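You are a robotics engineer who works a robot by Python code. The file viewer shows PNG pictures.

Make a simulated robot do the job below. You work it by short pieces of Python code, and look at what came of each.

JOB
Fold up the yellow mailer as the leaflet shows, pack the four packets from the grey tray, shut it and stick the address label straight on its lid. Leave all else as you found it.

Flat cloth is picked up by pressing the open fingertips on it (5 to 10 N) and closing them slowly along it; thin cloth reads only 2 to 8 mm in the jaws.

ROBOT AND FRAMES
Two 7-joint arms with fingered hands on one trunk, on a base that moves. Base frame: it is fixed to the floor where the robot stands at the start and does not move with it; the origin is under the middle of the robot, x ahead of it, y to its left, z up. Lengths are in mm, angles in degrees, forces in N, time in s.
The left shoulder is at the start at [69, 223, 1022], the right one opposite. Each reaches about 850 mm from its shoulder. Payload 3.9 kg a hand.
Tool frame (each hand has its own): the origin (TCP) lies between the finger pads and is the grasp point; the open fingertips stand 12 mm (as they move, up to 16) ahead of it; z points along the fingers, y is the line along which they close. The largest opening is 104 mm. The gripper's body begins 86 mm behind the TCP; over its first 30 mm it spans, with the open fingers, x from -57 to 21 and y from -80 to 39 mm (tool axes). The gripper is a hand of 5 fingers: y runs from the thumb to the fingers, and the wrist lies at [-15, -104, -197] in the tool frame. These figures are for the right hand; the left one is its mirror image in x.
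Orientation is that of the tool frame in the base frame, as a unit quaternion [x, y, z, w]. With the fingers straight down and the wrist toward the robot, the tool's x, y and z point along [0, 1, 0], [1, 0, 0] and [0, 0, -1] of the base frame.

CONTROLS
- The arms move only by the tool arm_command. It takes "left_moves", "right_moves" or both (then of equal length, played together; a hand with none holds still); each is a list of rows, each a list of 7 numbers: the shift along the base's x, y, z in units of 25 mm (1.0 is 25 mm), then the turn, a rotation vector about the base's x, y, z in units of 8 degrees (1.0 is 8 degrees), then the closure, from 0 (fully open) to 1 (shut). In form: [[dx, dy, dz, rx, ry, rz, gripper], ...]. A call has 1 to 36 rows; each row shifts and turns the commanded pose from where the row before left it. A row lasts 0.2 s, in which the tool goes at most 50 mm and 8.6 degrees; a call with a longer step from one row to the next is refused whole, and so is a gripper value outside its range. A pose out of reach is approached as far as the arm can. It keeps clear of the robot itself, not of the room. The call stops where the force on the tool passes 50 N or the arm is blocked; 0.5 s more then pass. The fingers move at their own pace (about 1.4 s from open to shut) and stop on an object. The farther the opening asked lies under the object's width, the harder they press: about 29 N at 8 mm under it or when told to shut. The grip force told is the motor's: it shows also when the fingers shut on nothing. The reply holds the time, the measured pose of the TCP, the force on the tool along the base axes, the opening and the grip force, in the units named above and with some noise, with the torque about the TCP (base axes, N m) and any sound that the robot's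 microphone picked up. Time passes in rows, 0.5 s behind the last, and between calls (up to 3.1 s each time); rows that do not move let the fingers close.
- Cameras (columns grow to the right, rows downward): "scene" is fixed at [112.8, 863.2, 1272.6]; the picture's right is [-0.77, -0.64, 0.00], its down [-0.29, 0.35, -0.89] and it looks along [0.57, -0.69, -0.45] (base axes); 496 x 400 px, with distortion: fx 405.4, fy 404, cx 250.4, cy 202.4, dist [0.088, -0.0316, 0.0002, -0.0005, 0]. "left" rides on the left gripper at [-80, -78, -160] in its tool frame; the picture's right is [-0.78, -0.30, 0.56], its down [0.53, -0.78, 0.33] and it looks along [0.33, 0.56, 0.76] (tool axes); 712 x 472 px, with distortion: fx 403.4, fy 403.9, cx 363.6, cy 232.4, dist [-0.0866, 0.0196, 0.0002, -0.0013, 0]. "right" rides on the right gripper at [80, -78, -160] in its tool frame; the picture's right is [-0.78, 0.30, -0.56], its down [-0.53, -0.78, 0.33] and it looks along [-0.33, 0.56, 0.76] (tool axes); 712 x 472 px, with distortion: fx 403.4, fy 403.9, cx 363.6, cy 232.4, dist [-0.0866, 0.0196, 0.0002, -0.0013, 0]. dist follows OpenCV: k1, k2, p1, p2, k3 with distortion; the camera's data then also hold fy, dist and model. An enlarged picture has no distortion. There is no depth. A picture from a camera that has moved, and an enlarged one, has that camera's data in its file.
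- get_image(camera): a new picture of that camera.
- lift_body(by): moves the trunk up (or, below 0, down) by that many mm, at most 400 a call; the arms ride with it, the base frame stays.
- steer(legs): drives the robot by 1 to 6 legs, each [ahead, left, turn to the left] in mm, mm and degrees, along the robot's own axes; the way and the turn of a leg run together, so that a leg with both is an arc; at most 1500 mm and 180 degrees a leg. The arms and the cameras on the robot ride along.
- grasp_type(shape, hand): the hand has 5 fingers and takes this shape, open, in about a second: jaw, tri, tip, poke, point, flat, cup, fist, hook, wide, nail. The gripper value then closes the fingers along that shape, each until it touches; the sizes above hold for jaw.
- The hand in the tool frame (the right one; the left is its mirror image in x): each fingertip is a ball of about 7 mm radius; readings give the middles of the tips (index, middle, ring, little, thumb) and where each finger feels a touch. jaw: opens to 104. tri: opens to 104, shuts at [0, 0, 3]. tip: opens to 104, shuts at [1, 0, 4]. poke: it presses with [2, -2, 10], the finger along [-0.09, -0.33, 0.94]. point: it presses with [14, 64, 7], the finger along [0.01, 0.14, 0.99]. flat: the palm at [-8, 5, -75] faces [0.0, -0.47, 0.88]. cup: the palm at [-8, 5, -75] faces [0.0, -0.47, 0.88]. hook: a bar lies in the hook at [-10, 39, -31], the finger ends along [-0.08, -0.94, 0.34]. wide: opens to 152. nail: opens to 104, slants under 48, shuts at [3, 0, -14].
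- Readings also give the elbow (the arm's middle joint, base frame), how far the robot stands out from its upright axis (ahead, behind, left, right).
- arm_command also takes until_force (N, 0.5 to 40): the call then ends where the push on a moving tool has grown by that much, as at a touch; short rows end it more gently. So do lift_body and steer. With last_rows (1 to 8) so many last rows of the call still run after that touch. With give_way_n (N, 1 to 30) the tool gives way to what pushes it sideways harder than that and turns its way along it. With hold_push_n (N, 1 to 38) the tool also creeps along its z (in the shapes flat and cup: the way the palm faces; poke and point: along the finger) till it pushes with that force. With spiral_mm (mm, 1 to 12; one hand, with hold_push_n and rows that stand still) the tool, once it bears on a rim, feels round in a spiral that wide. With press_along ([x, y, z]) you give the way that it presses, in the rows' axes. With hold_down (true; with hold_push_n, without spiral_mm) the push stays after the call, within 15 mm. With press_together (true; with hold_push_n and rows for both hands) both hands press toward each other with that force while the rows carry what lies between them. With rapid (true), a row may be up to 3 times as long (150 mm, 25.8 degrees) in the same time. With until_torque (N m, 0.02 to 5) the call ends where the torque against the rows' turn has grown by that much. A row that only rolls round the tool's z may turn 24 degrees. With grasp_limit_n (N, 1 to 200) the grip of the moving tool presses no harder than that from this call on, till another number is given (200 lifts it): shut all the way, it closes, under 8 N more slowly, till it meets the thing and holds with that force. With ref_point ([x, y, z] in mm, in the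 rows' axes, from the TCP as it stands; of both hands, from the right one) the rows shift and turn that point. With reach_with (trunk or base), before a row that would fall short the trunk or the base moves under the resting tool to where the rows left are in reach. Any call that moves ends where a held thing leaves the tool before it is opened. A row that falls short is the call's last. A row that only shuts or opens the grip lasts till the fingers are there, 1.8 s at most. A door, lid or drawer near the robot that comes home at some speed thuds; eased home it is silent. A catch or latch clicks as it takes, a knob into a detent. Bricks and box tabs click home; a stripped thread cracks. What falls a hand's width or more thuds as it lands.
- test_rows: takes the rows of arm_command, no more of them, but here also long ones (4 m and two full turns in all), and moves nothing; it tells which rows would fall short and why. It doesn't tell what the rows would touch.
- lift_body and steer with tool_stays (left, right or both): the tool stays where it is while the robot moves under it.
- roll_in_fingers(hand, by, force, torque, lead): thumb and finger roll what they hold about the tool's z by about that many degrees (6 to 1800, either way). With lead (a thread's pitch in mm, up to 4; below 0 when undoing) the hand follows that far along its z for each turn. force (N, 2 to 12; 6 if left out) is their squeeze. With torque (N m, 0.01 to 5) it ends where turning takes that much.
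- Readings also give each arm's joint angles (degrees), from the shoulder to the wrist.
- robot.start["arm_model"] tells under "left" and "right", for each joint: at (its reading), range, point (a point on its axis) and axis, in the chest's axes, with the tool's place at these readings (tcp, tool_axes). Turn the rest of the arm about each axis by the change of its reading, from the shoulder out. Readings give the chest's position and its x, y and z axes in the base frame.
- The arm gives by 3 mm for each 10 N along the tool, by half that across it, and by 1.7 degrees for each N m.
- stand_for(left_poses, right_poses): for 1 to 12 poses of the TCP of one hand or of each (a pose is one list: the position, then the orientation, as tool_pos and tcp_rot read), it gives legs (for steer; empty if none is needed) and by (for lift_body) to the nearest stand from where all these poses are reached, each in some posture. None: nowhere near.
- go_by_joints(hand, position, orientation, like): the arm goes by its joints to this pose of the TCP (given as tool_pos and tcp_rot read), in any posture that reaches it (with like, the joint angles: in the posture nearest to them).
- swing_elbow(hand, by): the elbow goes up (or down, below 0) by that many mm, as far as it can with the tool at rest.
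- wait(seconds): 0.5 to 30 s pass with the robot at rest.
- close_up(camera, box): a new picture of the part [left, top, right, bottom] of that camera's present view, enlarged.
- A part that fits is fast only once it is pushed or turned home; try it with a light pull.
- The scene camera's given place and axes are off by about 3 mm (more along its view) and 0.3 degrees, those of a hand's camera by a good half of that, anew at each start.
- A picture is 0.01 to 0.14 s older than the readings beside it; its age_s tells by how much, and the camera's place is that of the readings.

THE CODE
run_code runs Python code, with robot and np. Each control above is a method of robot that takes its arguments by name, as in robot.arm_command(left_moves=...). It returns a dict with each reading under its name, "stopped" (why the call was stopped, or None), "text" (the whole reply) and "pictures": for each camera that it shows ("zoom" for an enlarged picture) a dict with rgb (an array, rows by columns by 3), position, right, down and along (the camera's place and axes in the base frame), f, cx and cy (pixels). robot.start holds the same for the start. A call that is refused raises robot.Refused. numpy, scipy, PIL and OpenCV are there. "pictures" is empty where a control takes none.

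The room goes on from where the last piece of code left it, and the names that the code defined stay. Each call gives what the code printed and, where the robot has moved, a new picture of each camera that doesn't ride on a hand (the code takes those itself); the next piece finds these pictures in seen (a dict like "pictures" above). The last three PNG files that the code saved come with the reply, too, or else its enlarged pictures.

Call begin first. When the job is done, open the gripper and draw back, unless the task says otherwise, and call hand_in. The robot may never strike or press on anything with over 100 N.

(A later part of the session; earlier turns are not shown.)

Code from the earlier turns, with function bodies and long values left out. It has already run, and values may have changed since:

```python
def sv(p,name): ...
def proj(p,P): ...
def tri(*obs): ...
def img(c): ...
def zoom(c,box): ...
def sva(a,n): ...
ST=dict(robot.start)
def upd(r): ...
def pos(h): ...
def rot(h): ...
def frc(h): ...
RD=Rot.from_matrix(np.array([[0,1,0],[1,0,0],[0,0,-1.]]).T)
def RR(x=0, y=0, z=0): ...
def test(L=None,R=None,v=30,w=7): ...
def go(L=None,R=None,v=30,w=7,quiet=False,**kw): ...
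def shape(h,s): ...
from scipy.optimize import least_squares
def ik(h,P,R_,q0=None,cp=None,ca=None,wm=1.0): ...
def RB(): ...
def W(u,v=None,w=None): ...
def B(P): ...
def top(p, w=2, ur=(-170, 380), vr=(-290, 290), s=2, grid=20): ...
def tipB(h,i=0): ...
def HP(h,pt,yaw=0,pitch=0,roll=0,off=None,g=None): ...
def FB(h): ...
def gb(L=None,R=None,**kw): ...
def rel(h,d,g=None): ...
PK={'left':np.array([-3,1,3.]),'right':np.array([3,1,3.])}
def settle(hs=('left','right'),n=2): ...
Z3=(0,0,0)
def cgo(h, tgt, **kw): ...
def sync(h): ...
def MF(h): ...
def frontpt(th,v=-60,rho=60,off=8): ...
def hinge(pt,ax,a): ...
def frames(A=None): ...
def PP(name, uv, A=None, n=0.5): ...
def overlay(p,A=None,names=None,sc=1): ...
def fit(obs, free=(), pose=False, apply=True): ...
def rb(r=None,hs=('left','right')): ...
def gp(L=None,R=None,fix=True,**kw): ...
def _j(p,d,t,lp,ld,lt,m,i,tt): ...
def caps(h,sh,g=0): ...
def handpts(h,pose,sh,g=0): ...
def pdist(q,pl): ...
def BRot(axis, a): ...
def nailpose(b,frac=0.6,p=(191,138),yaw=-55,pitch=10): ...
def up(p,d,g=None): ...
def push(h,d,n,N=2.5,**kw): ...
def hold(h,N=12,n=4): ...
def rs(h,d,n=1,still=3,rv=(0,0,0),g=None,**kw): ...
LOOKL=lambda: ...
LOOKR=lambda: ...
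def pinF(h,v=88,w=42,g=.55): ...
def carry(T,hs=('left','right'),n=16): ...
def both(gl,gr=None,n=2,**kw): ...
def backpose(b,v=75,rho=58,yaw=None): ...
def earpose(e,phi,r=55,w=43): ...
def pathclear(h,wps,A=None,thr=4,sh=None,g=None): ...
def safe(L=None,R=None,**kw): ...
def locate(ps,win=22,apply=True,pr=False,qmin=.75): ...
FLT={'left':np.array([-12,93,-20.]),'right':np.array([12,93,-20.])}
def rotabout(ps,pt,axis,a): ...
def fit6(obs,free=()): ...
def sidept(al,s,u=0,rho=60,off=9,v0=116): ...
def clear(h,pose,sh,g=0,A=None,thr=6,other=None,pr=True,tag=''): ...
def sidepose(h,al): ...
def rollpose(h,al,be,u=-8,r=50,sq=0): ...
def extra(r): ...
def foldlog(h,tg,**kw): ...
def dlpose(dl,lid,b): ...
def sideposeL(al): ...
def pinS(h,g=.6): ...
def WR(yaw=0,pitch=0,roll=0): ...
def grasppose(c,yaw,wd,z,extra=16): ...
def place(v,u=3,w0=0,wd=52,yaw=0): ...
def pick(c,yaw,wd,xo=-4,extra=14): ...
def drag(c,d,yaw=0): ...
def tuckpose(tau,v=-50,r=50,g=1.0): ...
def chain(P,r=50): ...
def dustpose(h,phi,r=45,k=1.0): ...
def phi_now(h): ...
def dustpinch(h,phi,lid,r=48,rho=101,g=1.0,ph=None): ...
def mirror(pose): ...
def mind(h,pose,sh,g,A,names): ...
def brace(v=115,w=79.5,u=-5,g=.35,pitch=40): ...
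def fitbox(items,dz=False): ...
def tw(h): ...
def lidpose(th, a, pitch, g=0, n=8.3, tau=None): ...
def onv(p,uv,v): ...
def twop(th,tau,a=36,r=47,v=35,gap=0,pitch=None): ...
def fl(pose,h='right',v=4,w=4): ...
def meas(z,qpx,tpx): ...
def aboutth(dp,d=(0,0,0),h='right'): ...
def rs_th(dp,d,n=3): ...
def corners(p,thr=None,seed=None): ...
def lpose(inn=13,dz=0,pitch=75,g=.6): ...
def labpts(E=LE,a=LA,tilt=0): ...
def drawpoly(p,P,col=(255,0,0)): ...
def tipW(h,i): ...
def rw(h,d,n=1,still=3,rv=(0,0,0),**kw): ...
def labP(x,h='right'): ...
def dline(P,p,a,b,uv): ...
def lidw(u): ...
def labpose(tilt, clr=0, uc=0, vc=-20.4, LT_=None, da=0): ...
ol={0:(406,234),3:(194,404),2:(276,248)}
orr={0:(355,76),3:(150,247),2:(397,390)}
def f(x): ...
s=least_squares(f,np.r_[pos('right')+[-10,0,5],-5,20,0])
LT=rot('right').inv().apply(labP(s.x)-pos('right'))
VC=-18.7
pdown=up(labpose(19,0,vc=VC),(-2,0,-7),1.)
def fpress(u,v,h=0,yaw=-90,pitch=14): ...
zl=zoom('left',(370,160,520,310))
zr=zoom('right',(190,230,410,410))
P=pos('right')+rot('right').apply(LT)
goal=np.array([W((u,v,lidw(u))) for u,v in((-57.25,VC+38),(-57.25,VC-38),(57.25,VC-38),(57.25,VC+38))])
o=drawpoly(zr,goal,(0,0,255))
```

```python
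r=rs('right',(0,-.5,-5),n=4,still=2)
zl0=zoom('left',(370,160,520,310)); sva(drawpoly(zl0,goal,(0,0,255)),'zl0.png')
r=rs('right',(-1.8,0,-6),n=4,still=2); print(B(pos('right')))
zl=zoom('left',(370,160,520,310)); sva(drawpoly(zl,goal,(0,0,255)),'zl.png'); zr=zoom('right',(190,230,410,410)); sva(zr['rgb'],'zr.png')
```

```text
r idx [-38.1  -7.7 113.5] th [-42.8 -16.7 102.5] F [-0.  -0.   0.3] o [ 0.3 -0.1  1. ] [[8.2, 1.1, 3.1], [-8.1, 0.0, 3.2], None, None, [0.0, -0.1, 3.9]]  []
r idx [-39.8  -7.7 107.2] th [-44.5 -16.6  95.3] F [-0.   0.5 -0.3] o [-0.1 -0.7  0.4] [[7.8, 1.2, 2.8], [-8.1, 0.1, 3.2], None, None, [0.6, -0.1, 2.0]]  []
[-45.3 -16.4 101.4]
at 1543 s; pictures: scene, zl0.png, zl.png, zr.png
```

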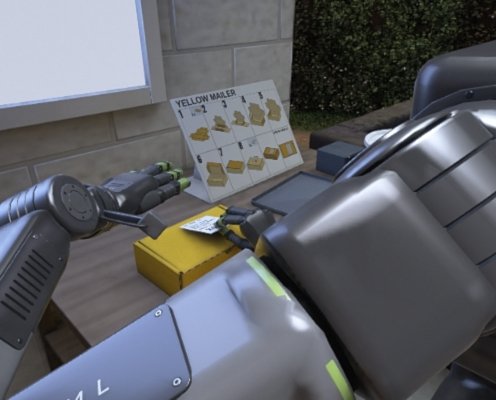

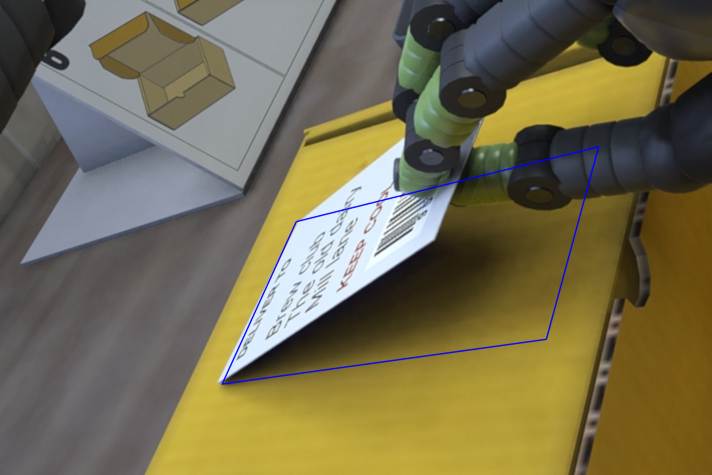

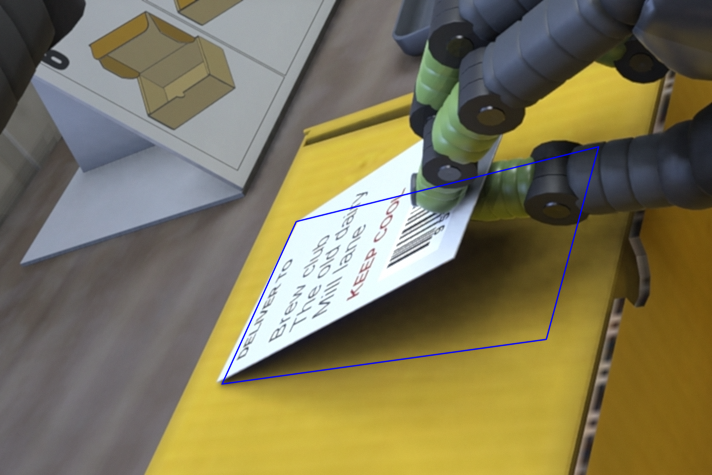

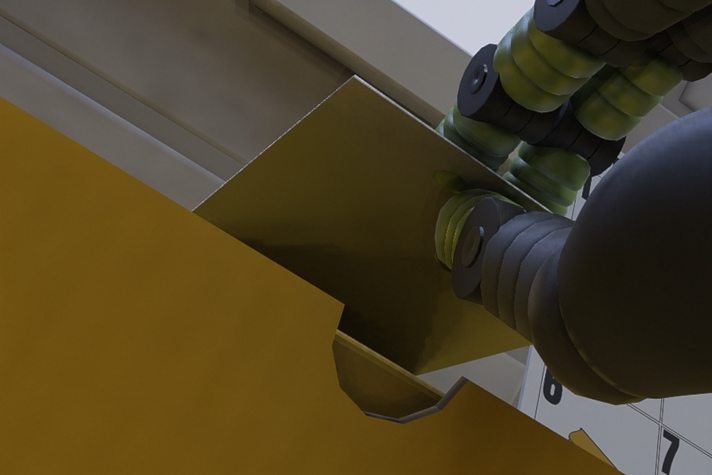

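```python
FT=np.array(ST['left_fingertips']); print(FT)
def fpress(u,v,h=0,yaw=-75,pitch=14,roll=0,fi=1):
    R_=RB()*RR(z=yaw)*RR(x=roll)*RR(y=-pitch)*RD
    return (W((u,v,lidw(u)+7+h))-R_.apply(FT[fi]),R_,0)
def tipsof(p): return [B(p[0]+p[1].apply(x)).tolist() for x in FT]
for roll in (-6,0,6): print(roll,tipsof(fpress(48,VC,roll=roll)))
oth=('right',(pos('right'),rot('right')),'tri',1)
for roll in (-4,4):
    p=fpress(48,VC,roll=roll); clear('left',p,'flat',0,thr=12,other=oth); print(ik('left',p[0],p[1]))
```

```text
[[-12.   92.7 -20.8]
 [ 11.5 105.9 -19.1]
 [ 31.7  94.  -20.2]
 [ 53.8  72.5 -33.3]
 [-41.9  56.2 -46.8]]
-6 [[21.8478396712418, -12.021957576714634, 79.50128687721146], [47.99999999999996, -18.699999999999992, 78.58027681660907], [64.1645742722384, -2.139377569053215, 74.66718043434243], [79.93324916856379, 26.964066568567027, 79.82551653646068], [-16.013768064147307, 21.010038531232013, 98.93440018455684]]
0 [[21.87936991628052, -12.013509073019343, 77.03641052936258], [47.99999999999996, -18.699999999999992, 78.58027681660907], [64.45436723886235, -2.06172777767414, 76.76873155787656], [79.5817678914904, 26.86988744422058, 84.2782848166993], [-17.79605812095963, 20.532475349831117, 93.43395022315066]]
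6 [[22.159597970235392, -11.938422192265586, 74.58844910363167], [47.99999999999996, -18.699999999999992, 78.58027681660907], [64.5303859186729, -2.0413586338091942, 78.89013035035568], [78.78263055836784, 26.655759241168784, 88.66862452890406], [-19.013222092830528, 20.20633724651208, 87.77076030757145]]
 left flat | B:lit2 -1o, lid:ring2 -7o
(array([ 54.4,  25.4, -56.7,  66.6,  96.5, -57.2, -56.5]), np.float64(0.0009225706776199293), np.float64(48.35558851987974))
 left flat | B:ring2 2i, lid:mid2 -4o
(array([ 53.2,  27.5, -57.9,  72. ,  91.9, -51.2, -57.2]), np.float64(0.0008209741247544255), np.float64(50.52212436754424))
at 1543 s; pictures: none, as the robot has not moved
```

```python
for yaw,pitch,roll in ((-85,5,3),(-85,0,3),(-90,3,2),(-80,0,3)):
    p=fpress(49,VC,0,yaw,pitch,roll,fi=0); q,e,mg=ik('left',p[0],p[1]); print(yaw,pitch,roll,np.round(tipsof(p)).tolist(),q.round(),round(mg)); clear('left',p,'flat',0,thr=6,other=oth)
```

```text
-85 5 3 [[49.0, -19.0, 79.0], [74.0, -30.0, 79.0], [93.0, -16.0, 80.0], [112.0, 8.0, 93.0], [15.0, 17.0, 100.0]] [ 65.  16. -60.  50.  93. -66. -69.] 39
 left flat | B:mid2 -4i, lid:mid2 -4o
-85 0 3 [[49.0, -19.0, 79.0], [74.0, -30.0, 78.0], [93.0, -16.0, 80.0], [112.0, 7.0, 95.0], [15.0, 15.0, 103.0]] [ 67.  16. -62.  51.  90. -68. -64.] 39
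 left flat | B:mid2 -5i, lid:mid2 -5o
-90 3 2 [[49.0, -19.0, 79.0], [73.0, -32.0, 78.0], [93.0, -20.0, 80.0], [114.0, 2.0, 92.0], [18.0, 19.0, 102.0]] [ 68.  11. -59.  39.  93. -72. -77.] 34
 left flat | B:mid2 -4i, lid:mid2 -5o
-80 0 3 [[49.0, -19.0, 79.0], [74.0, -28.0, 78.0], [92.0, -12.0, 80.0], [110.0, 12.0, 95.0], [12.0, 12.0, 103.0]] [ 66.  19. -64.  59.  87. -64. -55.] 42
 left flat | B:mid2 -5i, lid:mid2 -5o
at 1543 s; pictures: none, as the robot has not moved
```

```python
fp=lambda u,v,h=0: fpress(u,v,h,-85,2,7,fi=0)
print(np.round(tipsof(fp(49,VC))).tolist())
safe(L=[fp(49,VC+80,70),fp(49,VC,18)])
zl=zoom('left',(250,90,560,380)); sva(drawpoly(zl,goal,(0,0,255)),'zl0.png')
ST.pop('left_touch',None)
r=gb(L=fp(49,VC,-8),until_force=3,v=2)
r=rs('left',(0,0,-.8),n=1,still=5); print(tw('left'))
zl=zoom('left',(250,90,560,380)); sva(drawpoly(zl,goal,(0,0,255)),'zl.png'); zr=zoom('right',(190,230,410,410)); sva(zr['rgb'],'zr.png')
```

```text
[[49.0, -19.0, 79.0], [74.0, -30.0, 80.0], [92.0, -16.0, 83.0], [111.0, 7.0, 98.0], [13.0, 16.0, 99.0]]
  > right_touch: [[7.9, 1.2, 2.6], [-7.8, 0.2, 3.5], -, -, [-0.3, 0.0, 1.9]]
  left idx [ 49.4 -18.2  97.7] th [ 13.5  16.1 118.5] F [-0.4  0.3  0.6] w 0.0 q [66, 19, -61, 60, 88, -65, -61]
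  > left_touch: [[-14.8, 96.0, -21.1], [9.6, 106.1, -14.3], -, -, -]
  > right_touch: [[8.8, 1.3, 3.2], [-8.3, 0.1, 3.2], -, -, [-0.5, 0.0, 2.0]]
  > stopped in row 14 (left hand): the force on the tool changed by as much as was asked; the commanded pose now lies on the row's line, as far along as the tool got
  left idx [ 49.8 -23.5  78.5] th [15.1 14.  94.6] F [1.  0.9 2.5] w 96.2 q [64, 18, -61, 58, 88, -63, -64]
l idx [ 51.3 -24.3  79.6] th [16.3 15.3 96.8] F [0.2 0.1 3.1] o [ 0.4  0.2 -0.3] [[-13.9, 95.4, -19.9], [8.5, 106.5, -14.4], None, None, None]  []
[(0, array([ 49.9, -22.5,  74.4])), (1, array([ 73.6, -31.8,  72.2]))]
at 1552 s; pictures: scene, zl0.png, zl.png, zr.png
```

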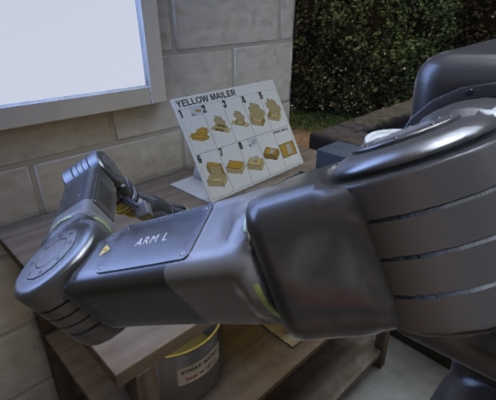

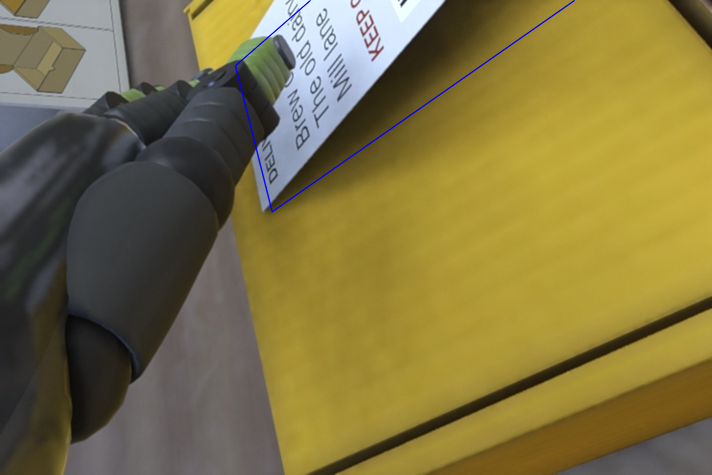

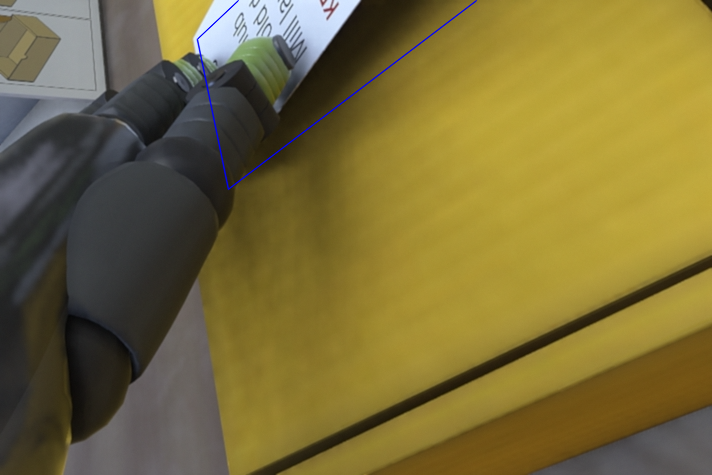

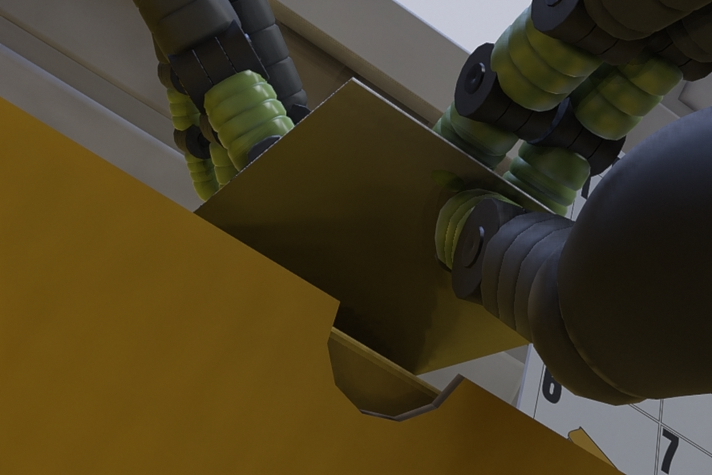

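```python
r=rs('left',(0,0,-1.6),n=2,still=4); print(tw('left'))
r=rs('right',(0,0,4.5),n=4,g=.86,still=4)
zr=zoom('right',(190,230,410,410)); sva(zr['rgb'],'zr0.png')
r=rs('right',(-12,0,0),n=5,still=2)
r=rs('right',(-14,0,0),n=5,still=3)
zl=zoom('left',(250,20,560,310)); sva(drawpoly(zl,goal,(0,0,255)),'zl.png'); zr=zoom('right',(190,230,410,410)); sva(zr['rgb'],'zr.png')
```

```text
l idx [ 50.7 -23.   80.1] th [15.8 15.5 96.6] F [0.2 0.3 3.9] o [0.5 0.3 0.8] [[-14.1, 95.7, -19.6], [11.0, 106.5, -13.7], None, None, None]  []
[(0, array([ 49.2, -22.7,  73.9])), (1, array([ 75.6, -31.6,  71.7]))]
r idx [-37.   -6.1 119.1] th [-44.7 -17.1  90.6] F [ 0.1  0.3 -0.1] o [-0.7 -0.6  3.8] None  []
r idx [-50.3  -7.5 118.4] th [-58.  -18.5  89.9] F [-0.  -0.2 -0.2] o [-0.7  1.6  2.9] None  []
r idx [-62.7  -8.2 117.1] th [-70.4 -19.2  88.6] F [-0.1 -0.  -0. ] o [0.8 0.1 4.3] None  []
at 1560 s; pictures: scene, zr0.png, zl.png, zr.png
```

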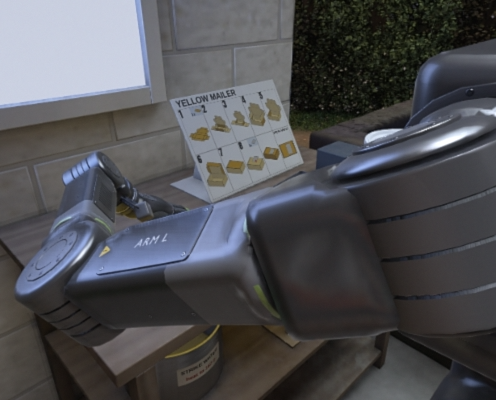

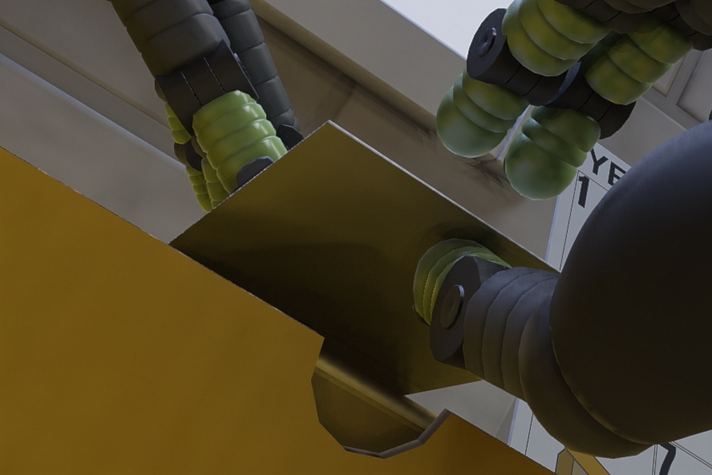

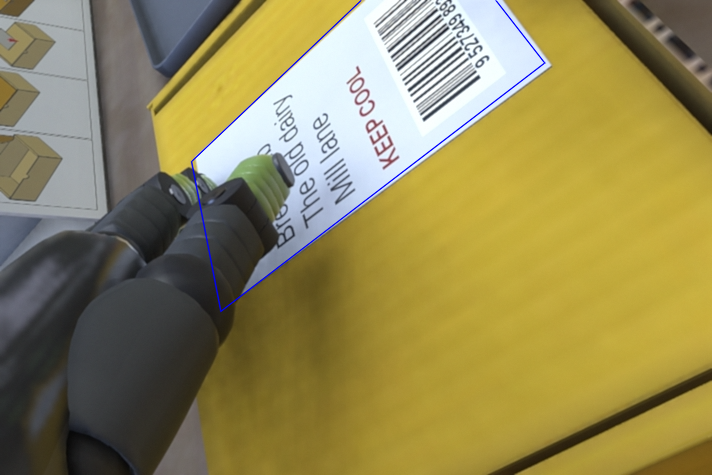

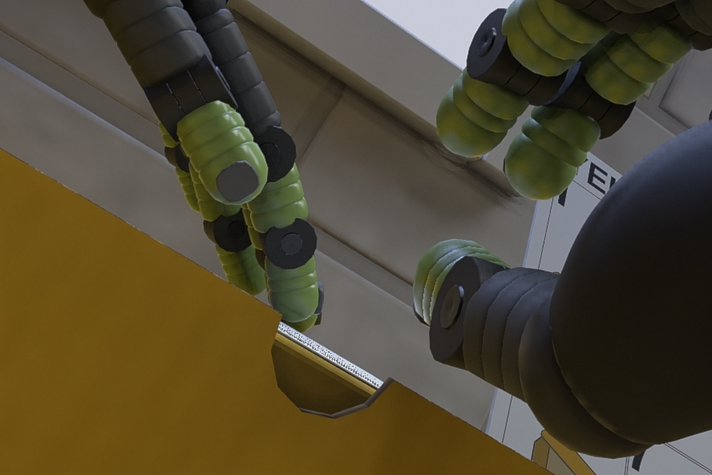

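```python
safe(R=[rel('right',(-25,-20,35),.86),HP('right',(-50,-170,170),15,35,0,off=Z3,g=.6)])
fp=lambda u,v,h=0: fpress(u,v,h,-80,2,10,fi=0)
def dab(u,v,N=6):
    gp(L=[rel('left',(0,0,9)),fp(u,v,6)],v=8) if False else None
    go(L=[rel('left',(0,0,9))],quiet=True); go(L=fp(u,v,5),quiet=True); settle(['left'],1); go(L=fp(u,v,4),quiet=True)
    ST.pop('left_touch',None)
    r=upd(robot.arm_command(left_moves=[[0,0,0,0,0,0,0]]*9,hold_push_n=N,press_along=[0,0,-1]))
    print((u,round(v)),tipB('left'),MF('left'),[(i,x.tolist()) for i,x in tw('left')],r['stopped'] or '',extra(r)); return r
for u in (44,22,0):
    dab(u,VC)
pr=img('right'); sva(drawpoly(pr,goal,(0,0,255)),'r.png')
```

```text
> left_touch: [-, [10.2, 105.7, -14.1], -, -, -]
  right idx [ -28.  -154.7  183.9] th [ -71.8 -174.7  152.1] F [ 0.5 -0.1  0. ] w 41.8 q [59, 66, -81, 132, -8, -52, 85]
(44, -19) [ 43.3 -21.3  76.4] [-0.2  1.   2.5] [(0, [44.70005076754897, -21.691204749329422, 71.72744253390773]), (1, [68.80301545857479, -28.683874839559795, 70.70780626917373])]  []
(22, -19) [ 24.1 -21.5  76.4] [-0.5  0.8  2.6] [(0, [24.368747961815004, -20.181837205774702, 70.5657657675679]), (1, [48.458756657750506, -27.7535011099898, 71.15854460605716])]  []
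(0, -19) [  0.2 -24.1  77.2] [-0.1  0.7  2.5] [(0, [0.062074877996353424, -23.66997918768069, 71.39813379219108]), (1, [25.3242944037759, -29.582157098206856, 72.1958912651162]), (2, [42.83609171509338, -12.901368490336178, 71.57279709336844])]  []
at 1580 s; pictures: scene, r.png
```

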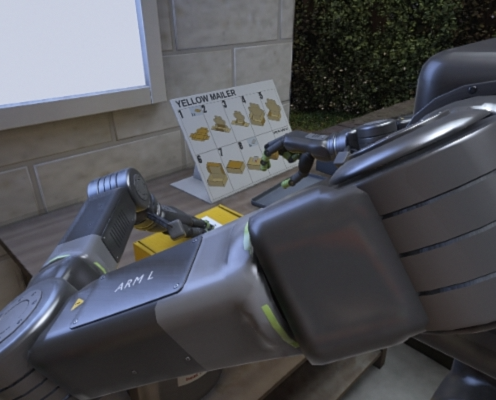

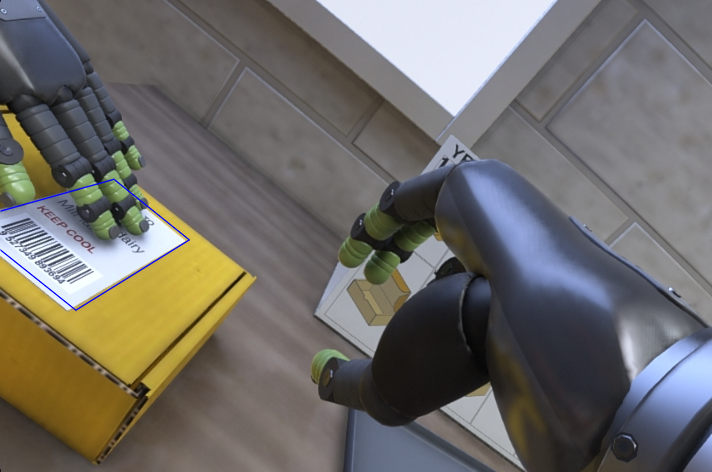

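```python
print(FB('left'))
gb(L=rel('left',(0,0,45))); shape('left','poke')
pk=lambda u,v,h=0: HP('left',(u,v,lidw(u)+7+h),-55,12,0,off=PK['left'],g=0)
clear('left',pk(0,VC),'poke',0,thr=15); clear('left',pk(-48,VC-27),'poke',0,thr=15)
safe(L=pk(46,VC,25))
def dab(u,v,N=7):
    go(L=[rel('left',(0,0,11)),pk(u,v,7)],quiet=True); settle(['left'],1); go(L=pk(u,v,2),quiet=True)
    ST.pop('left_touch',None)
    r=upd(robot.arm_command(left_moves=[[0,0,0,0,0,0,0]]*12,hold_push_n=N,press_along=[0,0,-1]))
    print((u,round(v)),tipB('left'),'mean',MF('left'),'end',FB('left'),[(i,x.round().tolist()) for i,x in tw('left')],r['stopped'] or '',extra(r)); return r
for u in (46,23,0,-23,-46):
    r=dab(u,VC)
    if r['stopped']: break
pr=img('right'); sva(drawpoly(pr,goal,(0,0,255)),'r.png')
```

```text
[-0.9 -0.3  6.7]
  left idx [  0.1 -22.2 115.2] th [-38.2  12.5 131.6] F [-0.6 -0.2 -1.3] w 0.1 q [60, 29, -61, 85, 77, -61, -42]
 left poke | lid:idx2 0o
 left poke | lid:idx2 0o
  left idx [ 46.2 -16.  104.6] th [ 37.6  -9.  146.8] F [-0.5  0.8  0.5] w 0.1 q [60, 17, -58, 76, 63, -52, -11]
(46, -19) [ 45.6 -17.4  77.7] mean [-1.   0.6  6.3] end [-2.   0.6  8.2] [(0, [46.0, -23.0, 71.0])]  []
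(23, -19) [ 22.5 -19.7  77. ] mean [-1.   0.2  5.7] end [-2.   0.1  6.9] [(0, [23.0, -25.0, 71.0])]  []
(0, -19) [ -1.2 -17.8  75.2] mean [-0.2  0.7  6. ] end [-1.1  0.4  7.8] [(0, [-1.0, -24.0, 68.0])]  []
(-23, -19) [-21.3 -18.4  76.3] mean [0.2 0.2 6.2] end [ 0.  -0.3  7.5] [(0, [-21.0, -24.0, 69.0])]  []
(-46, -19) [-46.6 -17.   75.6] mean [0.  0.6 5.8] end [0.7 1.6 5.4] [(0, [-46.0, -24.0, 69.0])]  []
at 1608 s; pictures: scene, r.png
```

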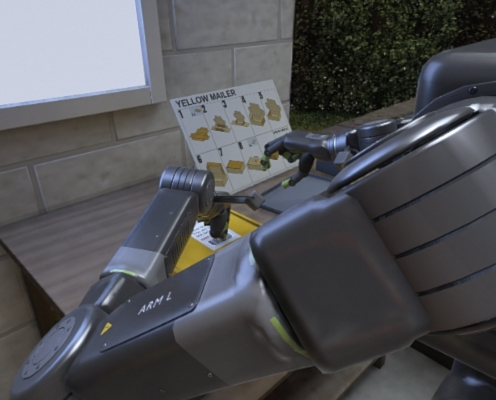

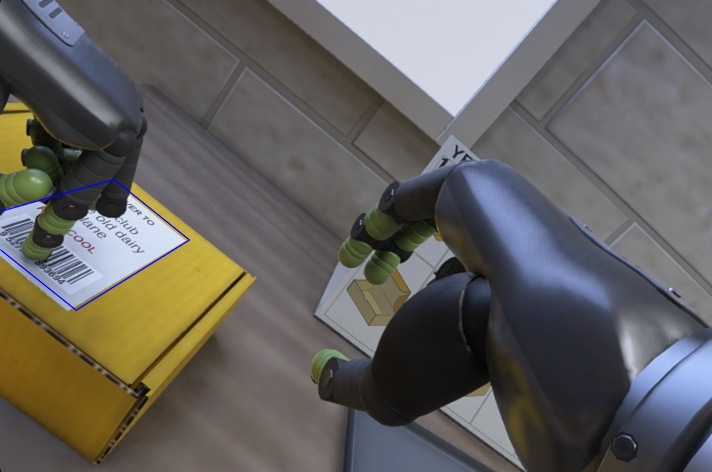

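```python
for v,us in ((VC+5-27,(-48,-24,0,24,47)),(VC+5+27,(47,24,0,-24,-48))):
    for u in us:
        r=dab(u,v)
        if r['stopped']: break
r=gb(L=rel('left',(0,0,25)))
safe(L=HP('left',(-30,140,170),-60,25,0,off=Z3,g=0))
pl=img('left'); sva(drawpoly(pl,goal,(0,0,255)),'l.png'); sva(top(pl,71,(-100,100),(-140,140),3,10),'t.png')
```

```text
(-48, -41) [-47.5 -42.6  74.4] mean [0.7 0.9 6.1] end [0.7 1.5 7.2] [(0, [-46.0, -48.0, 69.0])]  []
(-24, -41) [-24.9 -40.5  76.9] mean [0.6 0.7 5.9] end [-0.1  1.4  7.9] [(0, [-24.0, -46.0, 69.0])]  []
(0, -41) [  1.5 -40.9  76.9] mean [0.4 0.5 6.4] end [ 1.7 -1.3  6.5] [(0, [1.0, -47.0, 71.0])]  []
(24, -41) [ 23.1 -40.4  78. ] mean [-0.3  1.1  6.5] end [-1.8  2.3  7.2] [(0, [23.0, -46.0, 71.0])]  []
(47, -41) [ 45.9 -39.6  78. ] mean [0.2 0.4 6. ] end [0.  0.9 8.6] [(0, [47.0, -45.0, 71.0])]  []
(47, 13) [48.7 14.1 76.6] mean [-0.4  0.9  6.1] end [-1.4  1.9  8.7] [(0, [48.0, 10.0, 70.0])]  []
(24, 13) [22.  12.9 77.5] mean [0.  0.6 5.7] end [0.8 0.6 4.9] [(0, [23.0, 7.0, 72.0])]  []
(0, 13) [ 0.4 13.7 78. ] mean [-1.1  0.1  6.2] end [-1.9  0.2  6.7] [(0, [1.0, 8.0, 71.0])]  []
(-24, 13) [-21.9  12.3  76.8] mean [-0.2  0.8  6.1] end [-1.4  1.5  7.1] [(0, [-22.0, 8.0, 69.0])]  []
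(-48, 13) [-48.   12.9  74.1] mean [-0.5  0.5  5.8] end [-1.9  2.3  6.5] [(0, [-48.0, 8.0, 68.0])]  []
  left idx [-49.4  14.1  95.7] th [-57.5  21.6 137.6] F [-0.4  0.1 -0.5] w 0.1 q [49, 28, -56, 102, 53, -56, 2]
  left idx [-31.7 135.9 166.6] th [-44.9 153.2 205.3] F [-0.2  0.4  0.1] w 0.1 q [45, 48, -42, 103, 89, -47, -30]
at 1659 s; pictures: scene, l.png, t.png
```

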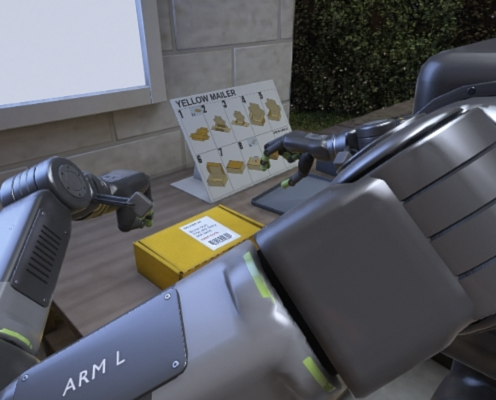

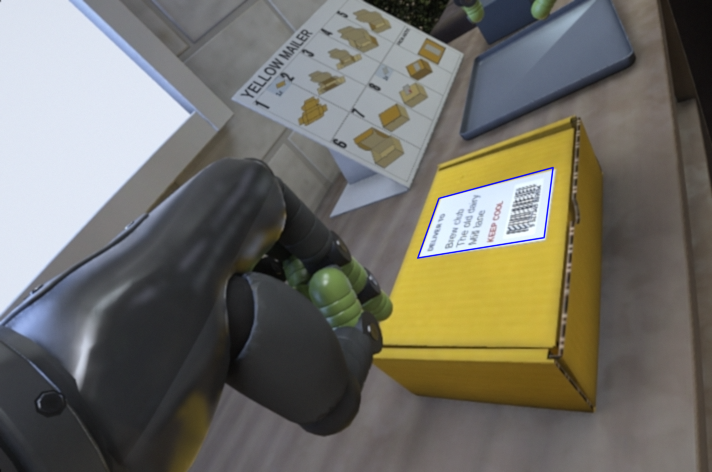

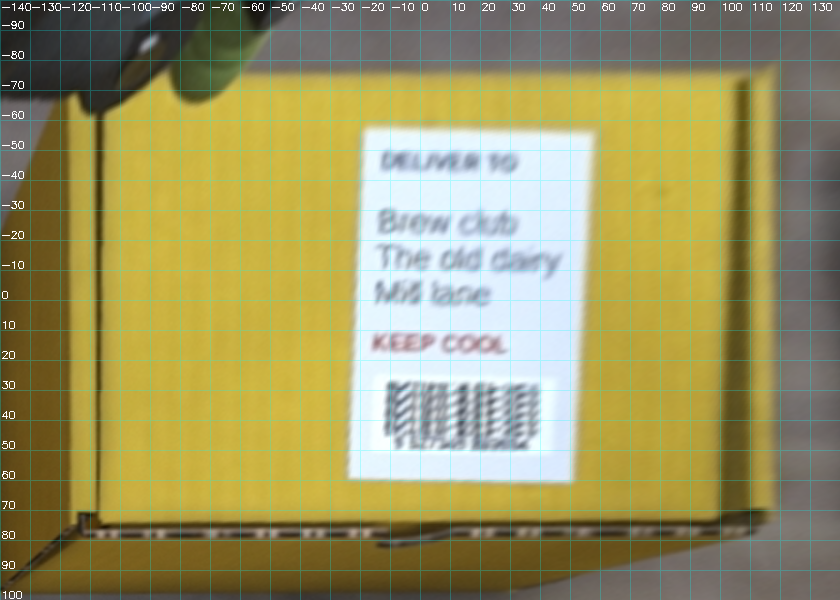

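```python
shape('right','jaw'); 
bR=lambda w: mirror(brace(110.5,w,u=0))
print(ik('right',bR(80)[0],bR(80)[1])); test(R=[up(bR(130),(-20,-20,0),.35),bR(95),bR(78)])
for u in (47,0,-48): clear('left',pk(u,VC+5-25),'poke',0,thr=3,other=('right',bR(78),'jaw',.35))
```

```text
(array([ 64.6,  37.9, -87.6,  49.3, -13.7,  72.3,  66.9]), np.float64(0.0026586741182052986), np.float64(42.68847564241827))
every row is in reach
right fingertips at the last pose, as now bent (base frame): [[622.0, 275.0, 849.0], [640.0, 278.0, 853.0], [655.0, 275.0, 855.0], [670.0, 258.0, 868.0], [621.0, 186.0, 778.0]]
 left poke | lid:idx2 0o
 left poke | lid:idx2 0o
 left poke | lid:idx2 0o
at 1660 s; pictures: scene
```

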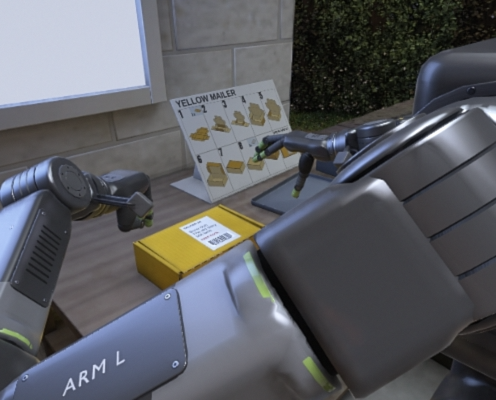

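```python
bR=lambda w: HP('right',(0,-110.5,w),80,28,0,off=(-11,59-52*.6,4),g=.6)
safe(R=[up(bR(135),(-20,-20,0),.6),bR(90)])
r=gb(R=bR(70),until_force=2.5); hold('right',12,5); print(tw('right'))
def rub(v,u0=50,u1=-50,N=6):
    go(L=[rel('left',(0,0,11)),pk(u0,v,9)],quiet=True); settle(['left'],1); go(L=pk(u0,v,2),quiet=True)
    upd(robot.arm_command(left_moves=[[0,0,0,0,0,0,0]]*6,hold_push_n=N,press_along=[0,0,-1]))
    n=25; d=RB().apply([u1-u0,0,lidw(u1)-lidw(u0)])/n/25
    r=upd(robot.arm_command(left_moves=[[*map(float,d),0,0,0,0]]*n+[[0]*7]*2,hold_push_n=N,press_along=[0,0,-1]))
    print(round(v),tipB('left'),FB('left'),'o',FB('right'),tipB('right',1),r['stopped'] or '',extra(r)); return r
safe(L=pk(50,VC+5,30))
r=rub(VC+5,50,35)
gb(L=rel('left',(0,0,20))); safe(L=HP('left',(-30,140,170),-60,25,0,off=Z3,g=0))
pl=img('left'); sva(top(pl,71,(-100,100),(-140,140),3,10),'t.png')
```

```text
right idx [ -15.9 -108.3   90. ] th [ -19.7 -158.6   62.6] F [0.1 1.  0.1] w 41.3 q [89, 45, -123, 76, 6, 44, 65]
  > right_touch: [-, [-12.2, 24.3, 7.7], -, -, -]
  > stopped in row 1 (right hand): the force on the tool changed by as much as was asked; the commanded pose now lies on the row's line, as far along as the tool got
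  right idx [ -16.  -106.5   80.7] th [ -19.8 -157.    53.5] F [-0.   1.6  0.8] w 41.8 q [88, 44, -122, 75, 6, 44, 64]
  > right_still pressing with: 12
  > right_touch: [[6.3, 23.1, 5.8], [-8.9, 26.7, 9.2], -, -, -]
  right idx [ -15.5 -107.1   75.6] th [ -18.2 -157.3   50. ] F [-2.1 -0.8 12.9] w 40.8 q [87, 44, -121, 74, 6, 44, 63]
[(0, array([ -16.1, -110.4,   72.8])), (1, array([  -0.3, -108.3,   71.7]))]
  > right_still pressing with: 12
  > right_touch: [-, [-9.3, 25.7, 10.5], -, -, -]
  left idx [ 50.9 -14.  107.6] th [ 41.5  -5.4 150.2] F [0.7 0.6 0.7] w 0.1 q [60, 17, -57, 76, 63, -53, -13]
-14 [ 34.7 -10.6  78. ] [-1.2  1.5  6.6] o [-0.2  0.6 12.6] [  -0.4 -107.9   77.4]  []
  > right_still pressing with: 12
  > right_touch: [-, [-9.2, 26.2, 9.6], -, -, -]
  left idx [34.3 -9.9 92.4] th [ 23.8  -3.7 134.4] F [ 1.2  0.3 -0.3] w 0.1 q [57, 18, -57, 80, 60, -52, -10]
  > right_still pressing with: 12
  > right_touch: [-, [-9.6, 25.7, 9.5], -, -, -]
  left idx [-32.8 136.9 168.5] th [-45.7 153.6 206.4] F [ 0.5  0.7 -0.8] w 0.1 q [45, 47, -41, 103, 88, -48, -30]
at 1687 s; pictures: scene, t.png
```

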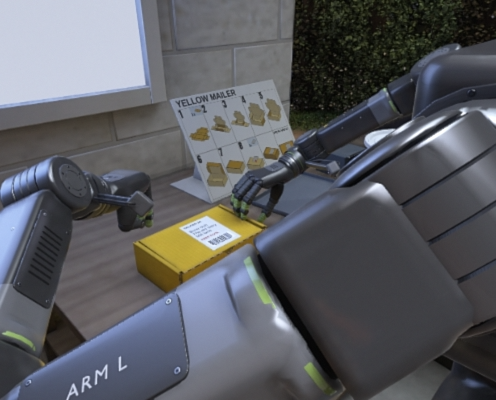

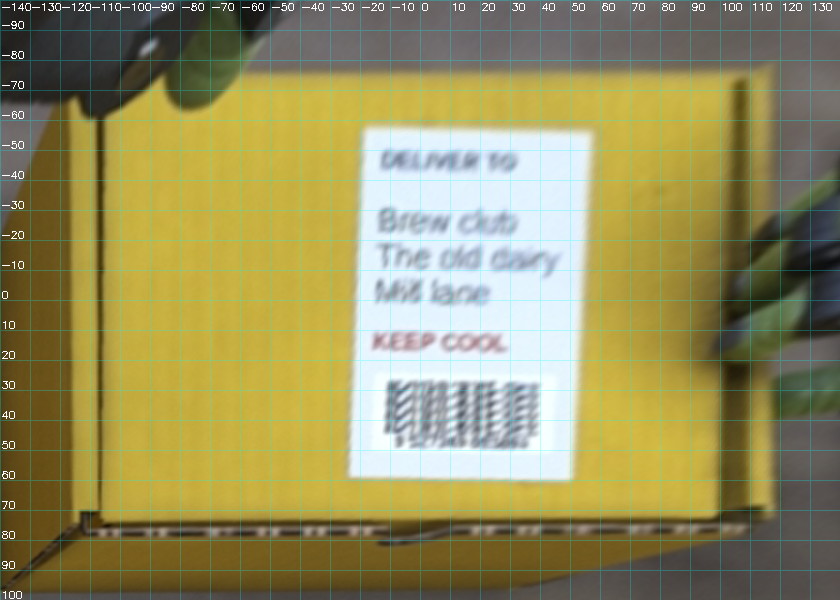

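```python
safe(L=pk(52,VC+5,30))
for dv in (-10,10,-30,30):
    r=rub(VC+4+dv,52,-53,6)
    if r['stopped']: break
gb(L=rel('left',(0,0,25))); safe(L=HP('left',(-30,140,170),-60,25,0,off=Z3,g=0))
r=gb(R=rel('right',(0,-3,30)))
if r['stopped']: gb(R=rel('right',(0,-3,30)))
safe(R=[up(bR(150),(-20,-40,0),.3)])
pl=img('left'); sva(top(pl,71,(-100,100),(-140,140),3,10),'t.png'); pr=img('right'); sv(pr,'r.png'); sv(pl,'l.png')
```

```text
> right_still pressing with: 12
  > right_touch: [-, [-9.9, 26.5, 9.9], -, -, -]
  left idx [ 52.4 -14.1 109.7] th [ 42.9  -5.8 151.2] F [ 0.2 -0.7 -0.5] w 0.1 q [60, 16, -57, 75, 63, -52, -13]
-25 [-52.7 -22.8  75.1] [1.3 0.4 6.1] o [-0.9  1.7 11.7] [   1.4 -108.6   75.9]  []
-5 [-51.2  -5.2  74.2] [ 1.9 -0.8  6.7] o [ 0.6  0.2 12.1] [   1.1 -109.3   77.6]  []
-45 [-53.2 -43.8  73.5] [1.8 0.8 7.5] o [ 0.5 -0.2 11.5] [   1.4 -109.5   77.6]  []
15 [-59.3  21.9  76.5] [1.7 2.1 5.7] o [-1.6  0.9 12.2] [   0.5 -108.9   77.2]  []
  > right_still pressing with: 12
  > right_touch: [-, [-10.1, 26.5, 10.3], -, -, -]
  left idx [-54.   17.4  93.7] th [-64.6  23.8 135.8] F [-0.7  0.   0.4] w 0.1 q [46, 28, -53, 104, 52, -57, 0]
  > right_still pressing with: 12
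  > right_touch: [-, [-9.4, 26.0, 11.0], -, -, -]
  left idx [-31.5 137.6 167.3] th [-44.6 154.5 206.4] F [0.7 0.2 0.3] w 0.1 q [44, 46, -39, 103, 88, -49, -30]
  right idx [ -15.7 -110.3   98.8] th [ -18.6 -161.    72.7] F [-0.1  0.4  0.7] w 40.7 q [91, 46, -123, 77, 5, 44, 67]
  right idx [ -35.8 -134.8  156.8] th [ -43.6 -212.   117.3] F [-0.5 -0.3  0.6] w 73.1 q [100, 54, -126, 85, 1, 46, 72]
at 1738 s; pictures: scene, t.png, r.png, l.png
```

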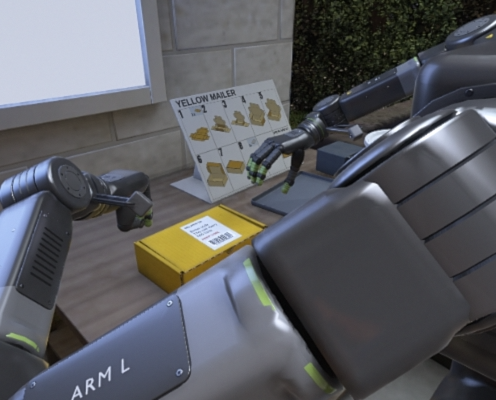

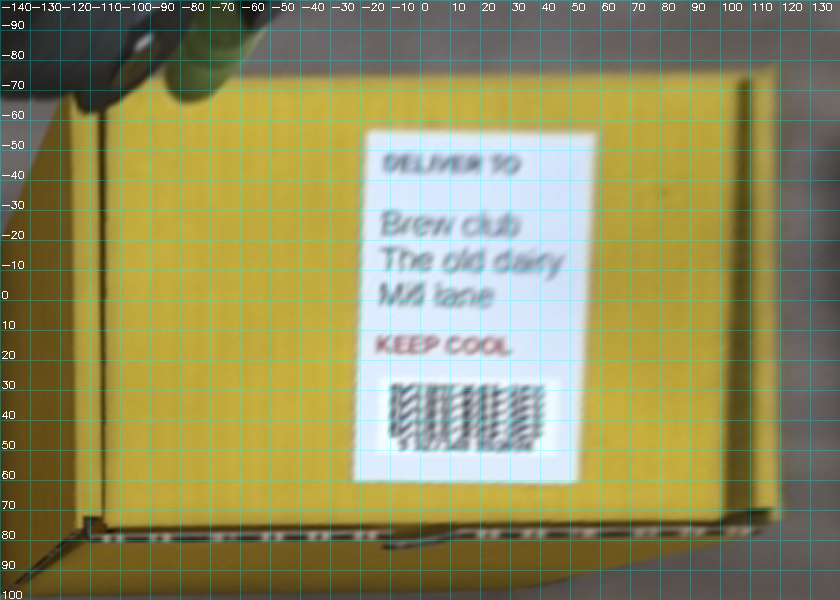

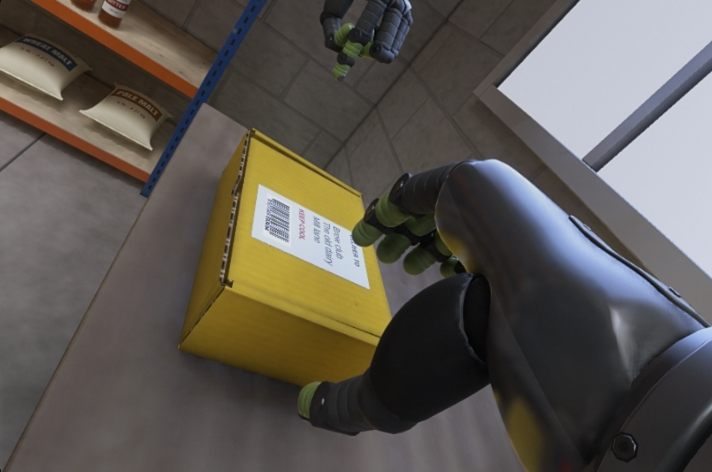

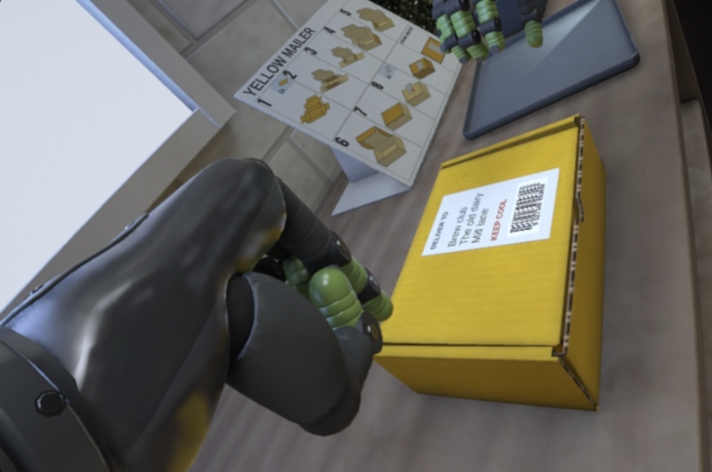

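```python
robot.wait(seconds=20)
zl=zoom('left',(380,105,640,420)); zr=zoom('right',(165,115,405,385)); sva(zl['rgb'],'zl.png'); sva(zr['rgb'],'zr.png')
pl=img('left'); pr=img('right')
zl2=zoom('left',(410,155,570,270)); zr2=zoom('right',(240,175,385,300))
print(corners(zl2,170,(356,237)),corners(zr2,130,(330,200)))
sva(np.hstack([zl2['rgb'],zr2['rgb']]),'z2.png')
```

```text
[[642  53]
 [596 342]
 [ 69 412]
 [160 172]] [[152  34]
 [505 215]
 [573 432]
 [124 232]]
at 1758 s; pictures: scene, zl.png, zr.png, z2.png
```

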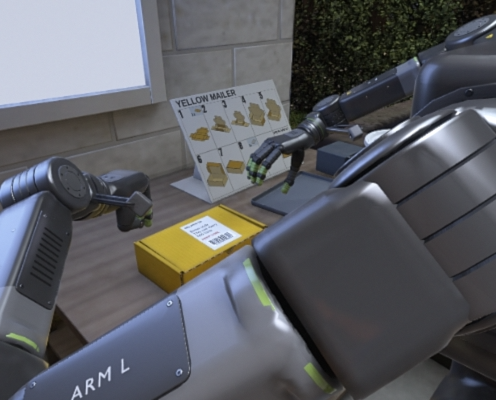

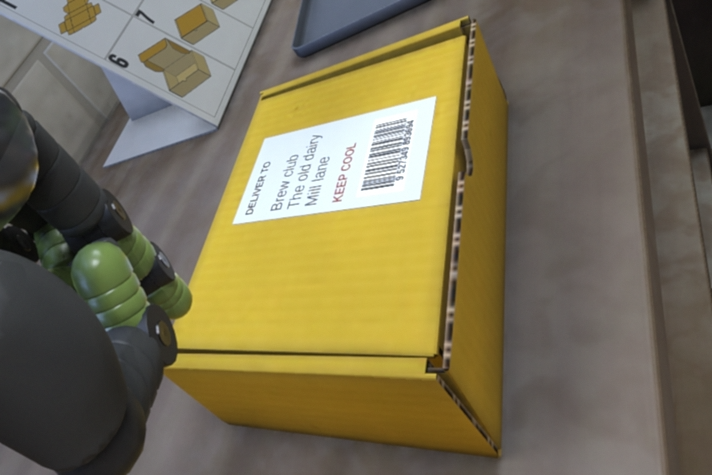

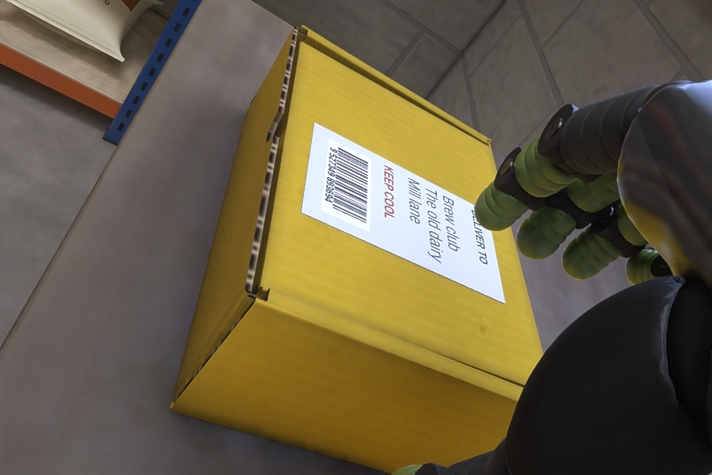

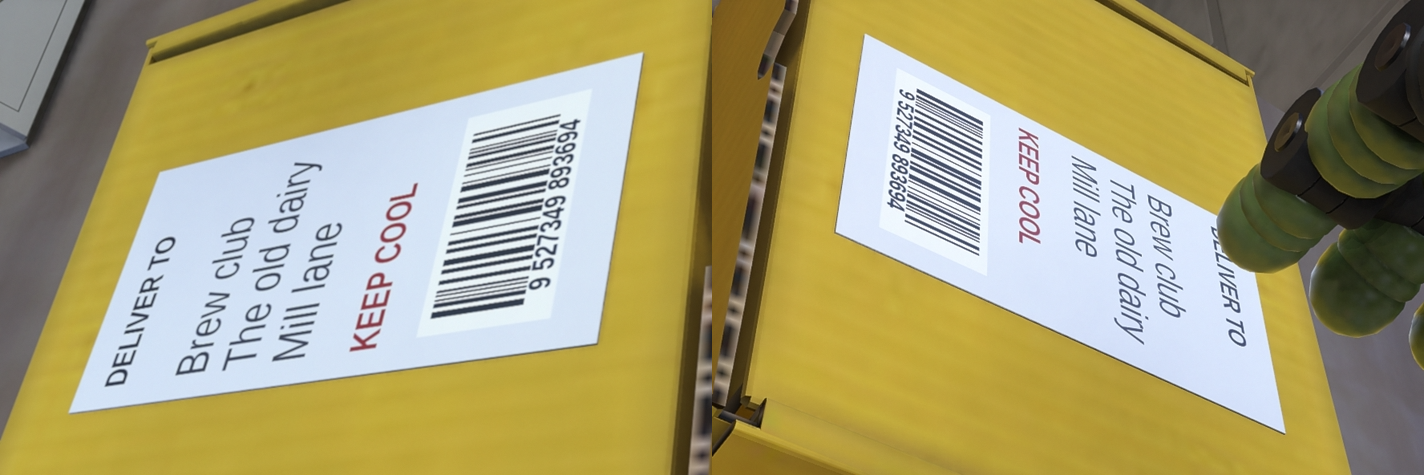

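```python
NR=B(tri((zl2,(642,53)),(zr2,(124,232)))[0]); NL=B(tri((zl2,(596,342)),(zr2,(152,34)))[0]); FR=B(tri((zl2,(160,172)),(zr2,(573,432)))[0])
print('NR',NR,'NL',NL,'FR',FR,'centre',(NL+FR)/2,'angle',np.degrees(np.arctan2(FR[1]-NR[1],FR[0]-NR[0])))
a=B(tri((zl,(467,17)),(zr,(255,297)))[0]); b=B(tri((zl,(437,372)),(zr,(302,27)))[0]); print('box front top corners',a,b,np.degrees(np.arctan2(-(b[0]-a[0]),b[1]-a[1])))
shape('left','jaw')
safe(L=[HP('left',(-70,190,190),-40,35,0,off=Z3,g=0)])
safe(R=[HP('right',(-50,-200,190),45,30,0,off=Z3,g=0)])
r=upd(robot.steer(legs=[[-150,0,0]])); print(r['stopped'],ST['robot x, y, heading'],pos('left'),pos('right'),ST['left_gripper_width'],ST['right_gripper_width'])
robot.wait(seconds=5)
pl=img('left'); sv(pl,'l.png'); pr=img('right'); sv(pr,'r.png')
sva(np.hstack([robot.start['pictures']['scene']['rgb'],img('scene')['rgb']]),'s.png')
```

```text
NR [-59.4 -57.1  66.6] NL [-58.8  18.6  66.7] FR [ 54.2 -57.7  70.4] centre [ -2.3 -19.5  68.6] angle -0.338447098803718
box front top corners [ -73.6 -119.    70. ] [-76.1 111.2  69.5] 0.6309784728443326
  left idx [-36.2 154.6 223.6] th [-106.7  221.1  156.1] F [ 0.6 -0.7  0.1] w 93.6 q [21, 60, -26, 124, 60, -29, 3]
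  right idx [ -20.  -161.3  215.8] th [ -88.  -238.   158.9] F [-1.3  0.4 -0.7] w 98.1 q [114, 73, -133, 116, 0, 2, 84]
None [-30.1, 440.0, -4.0] [443.  581.3 953.3] [429. 191. 953.] 93.6 98.1
at 1780 s; pictures: scene, l.png, r.png, s.png
```

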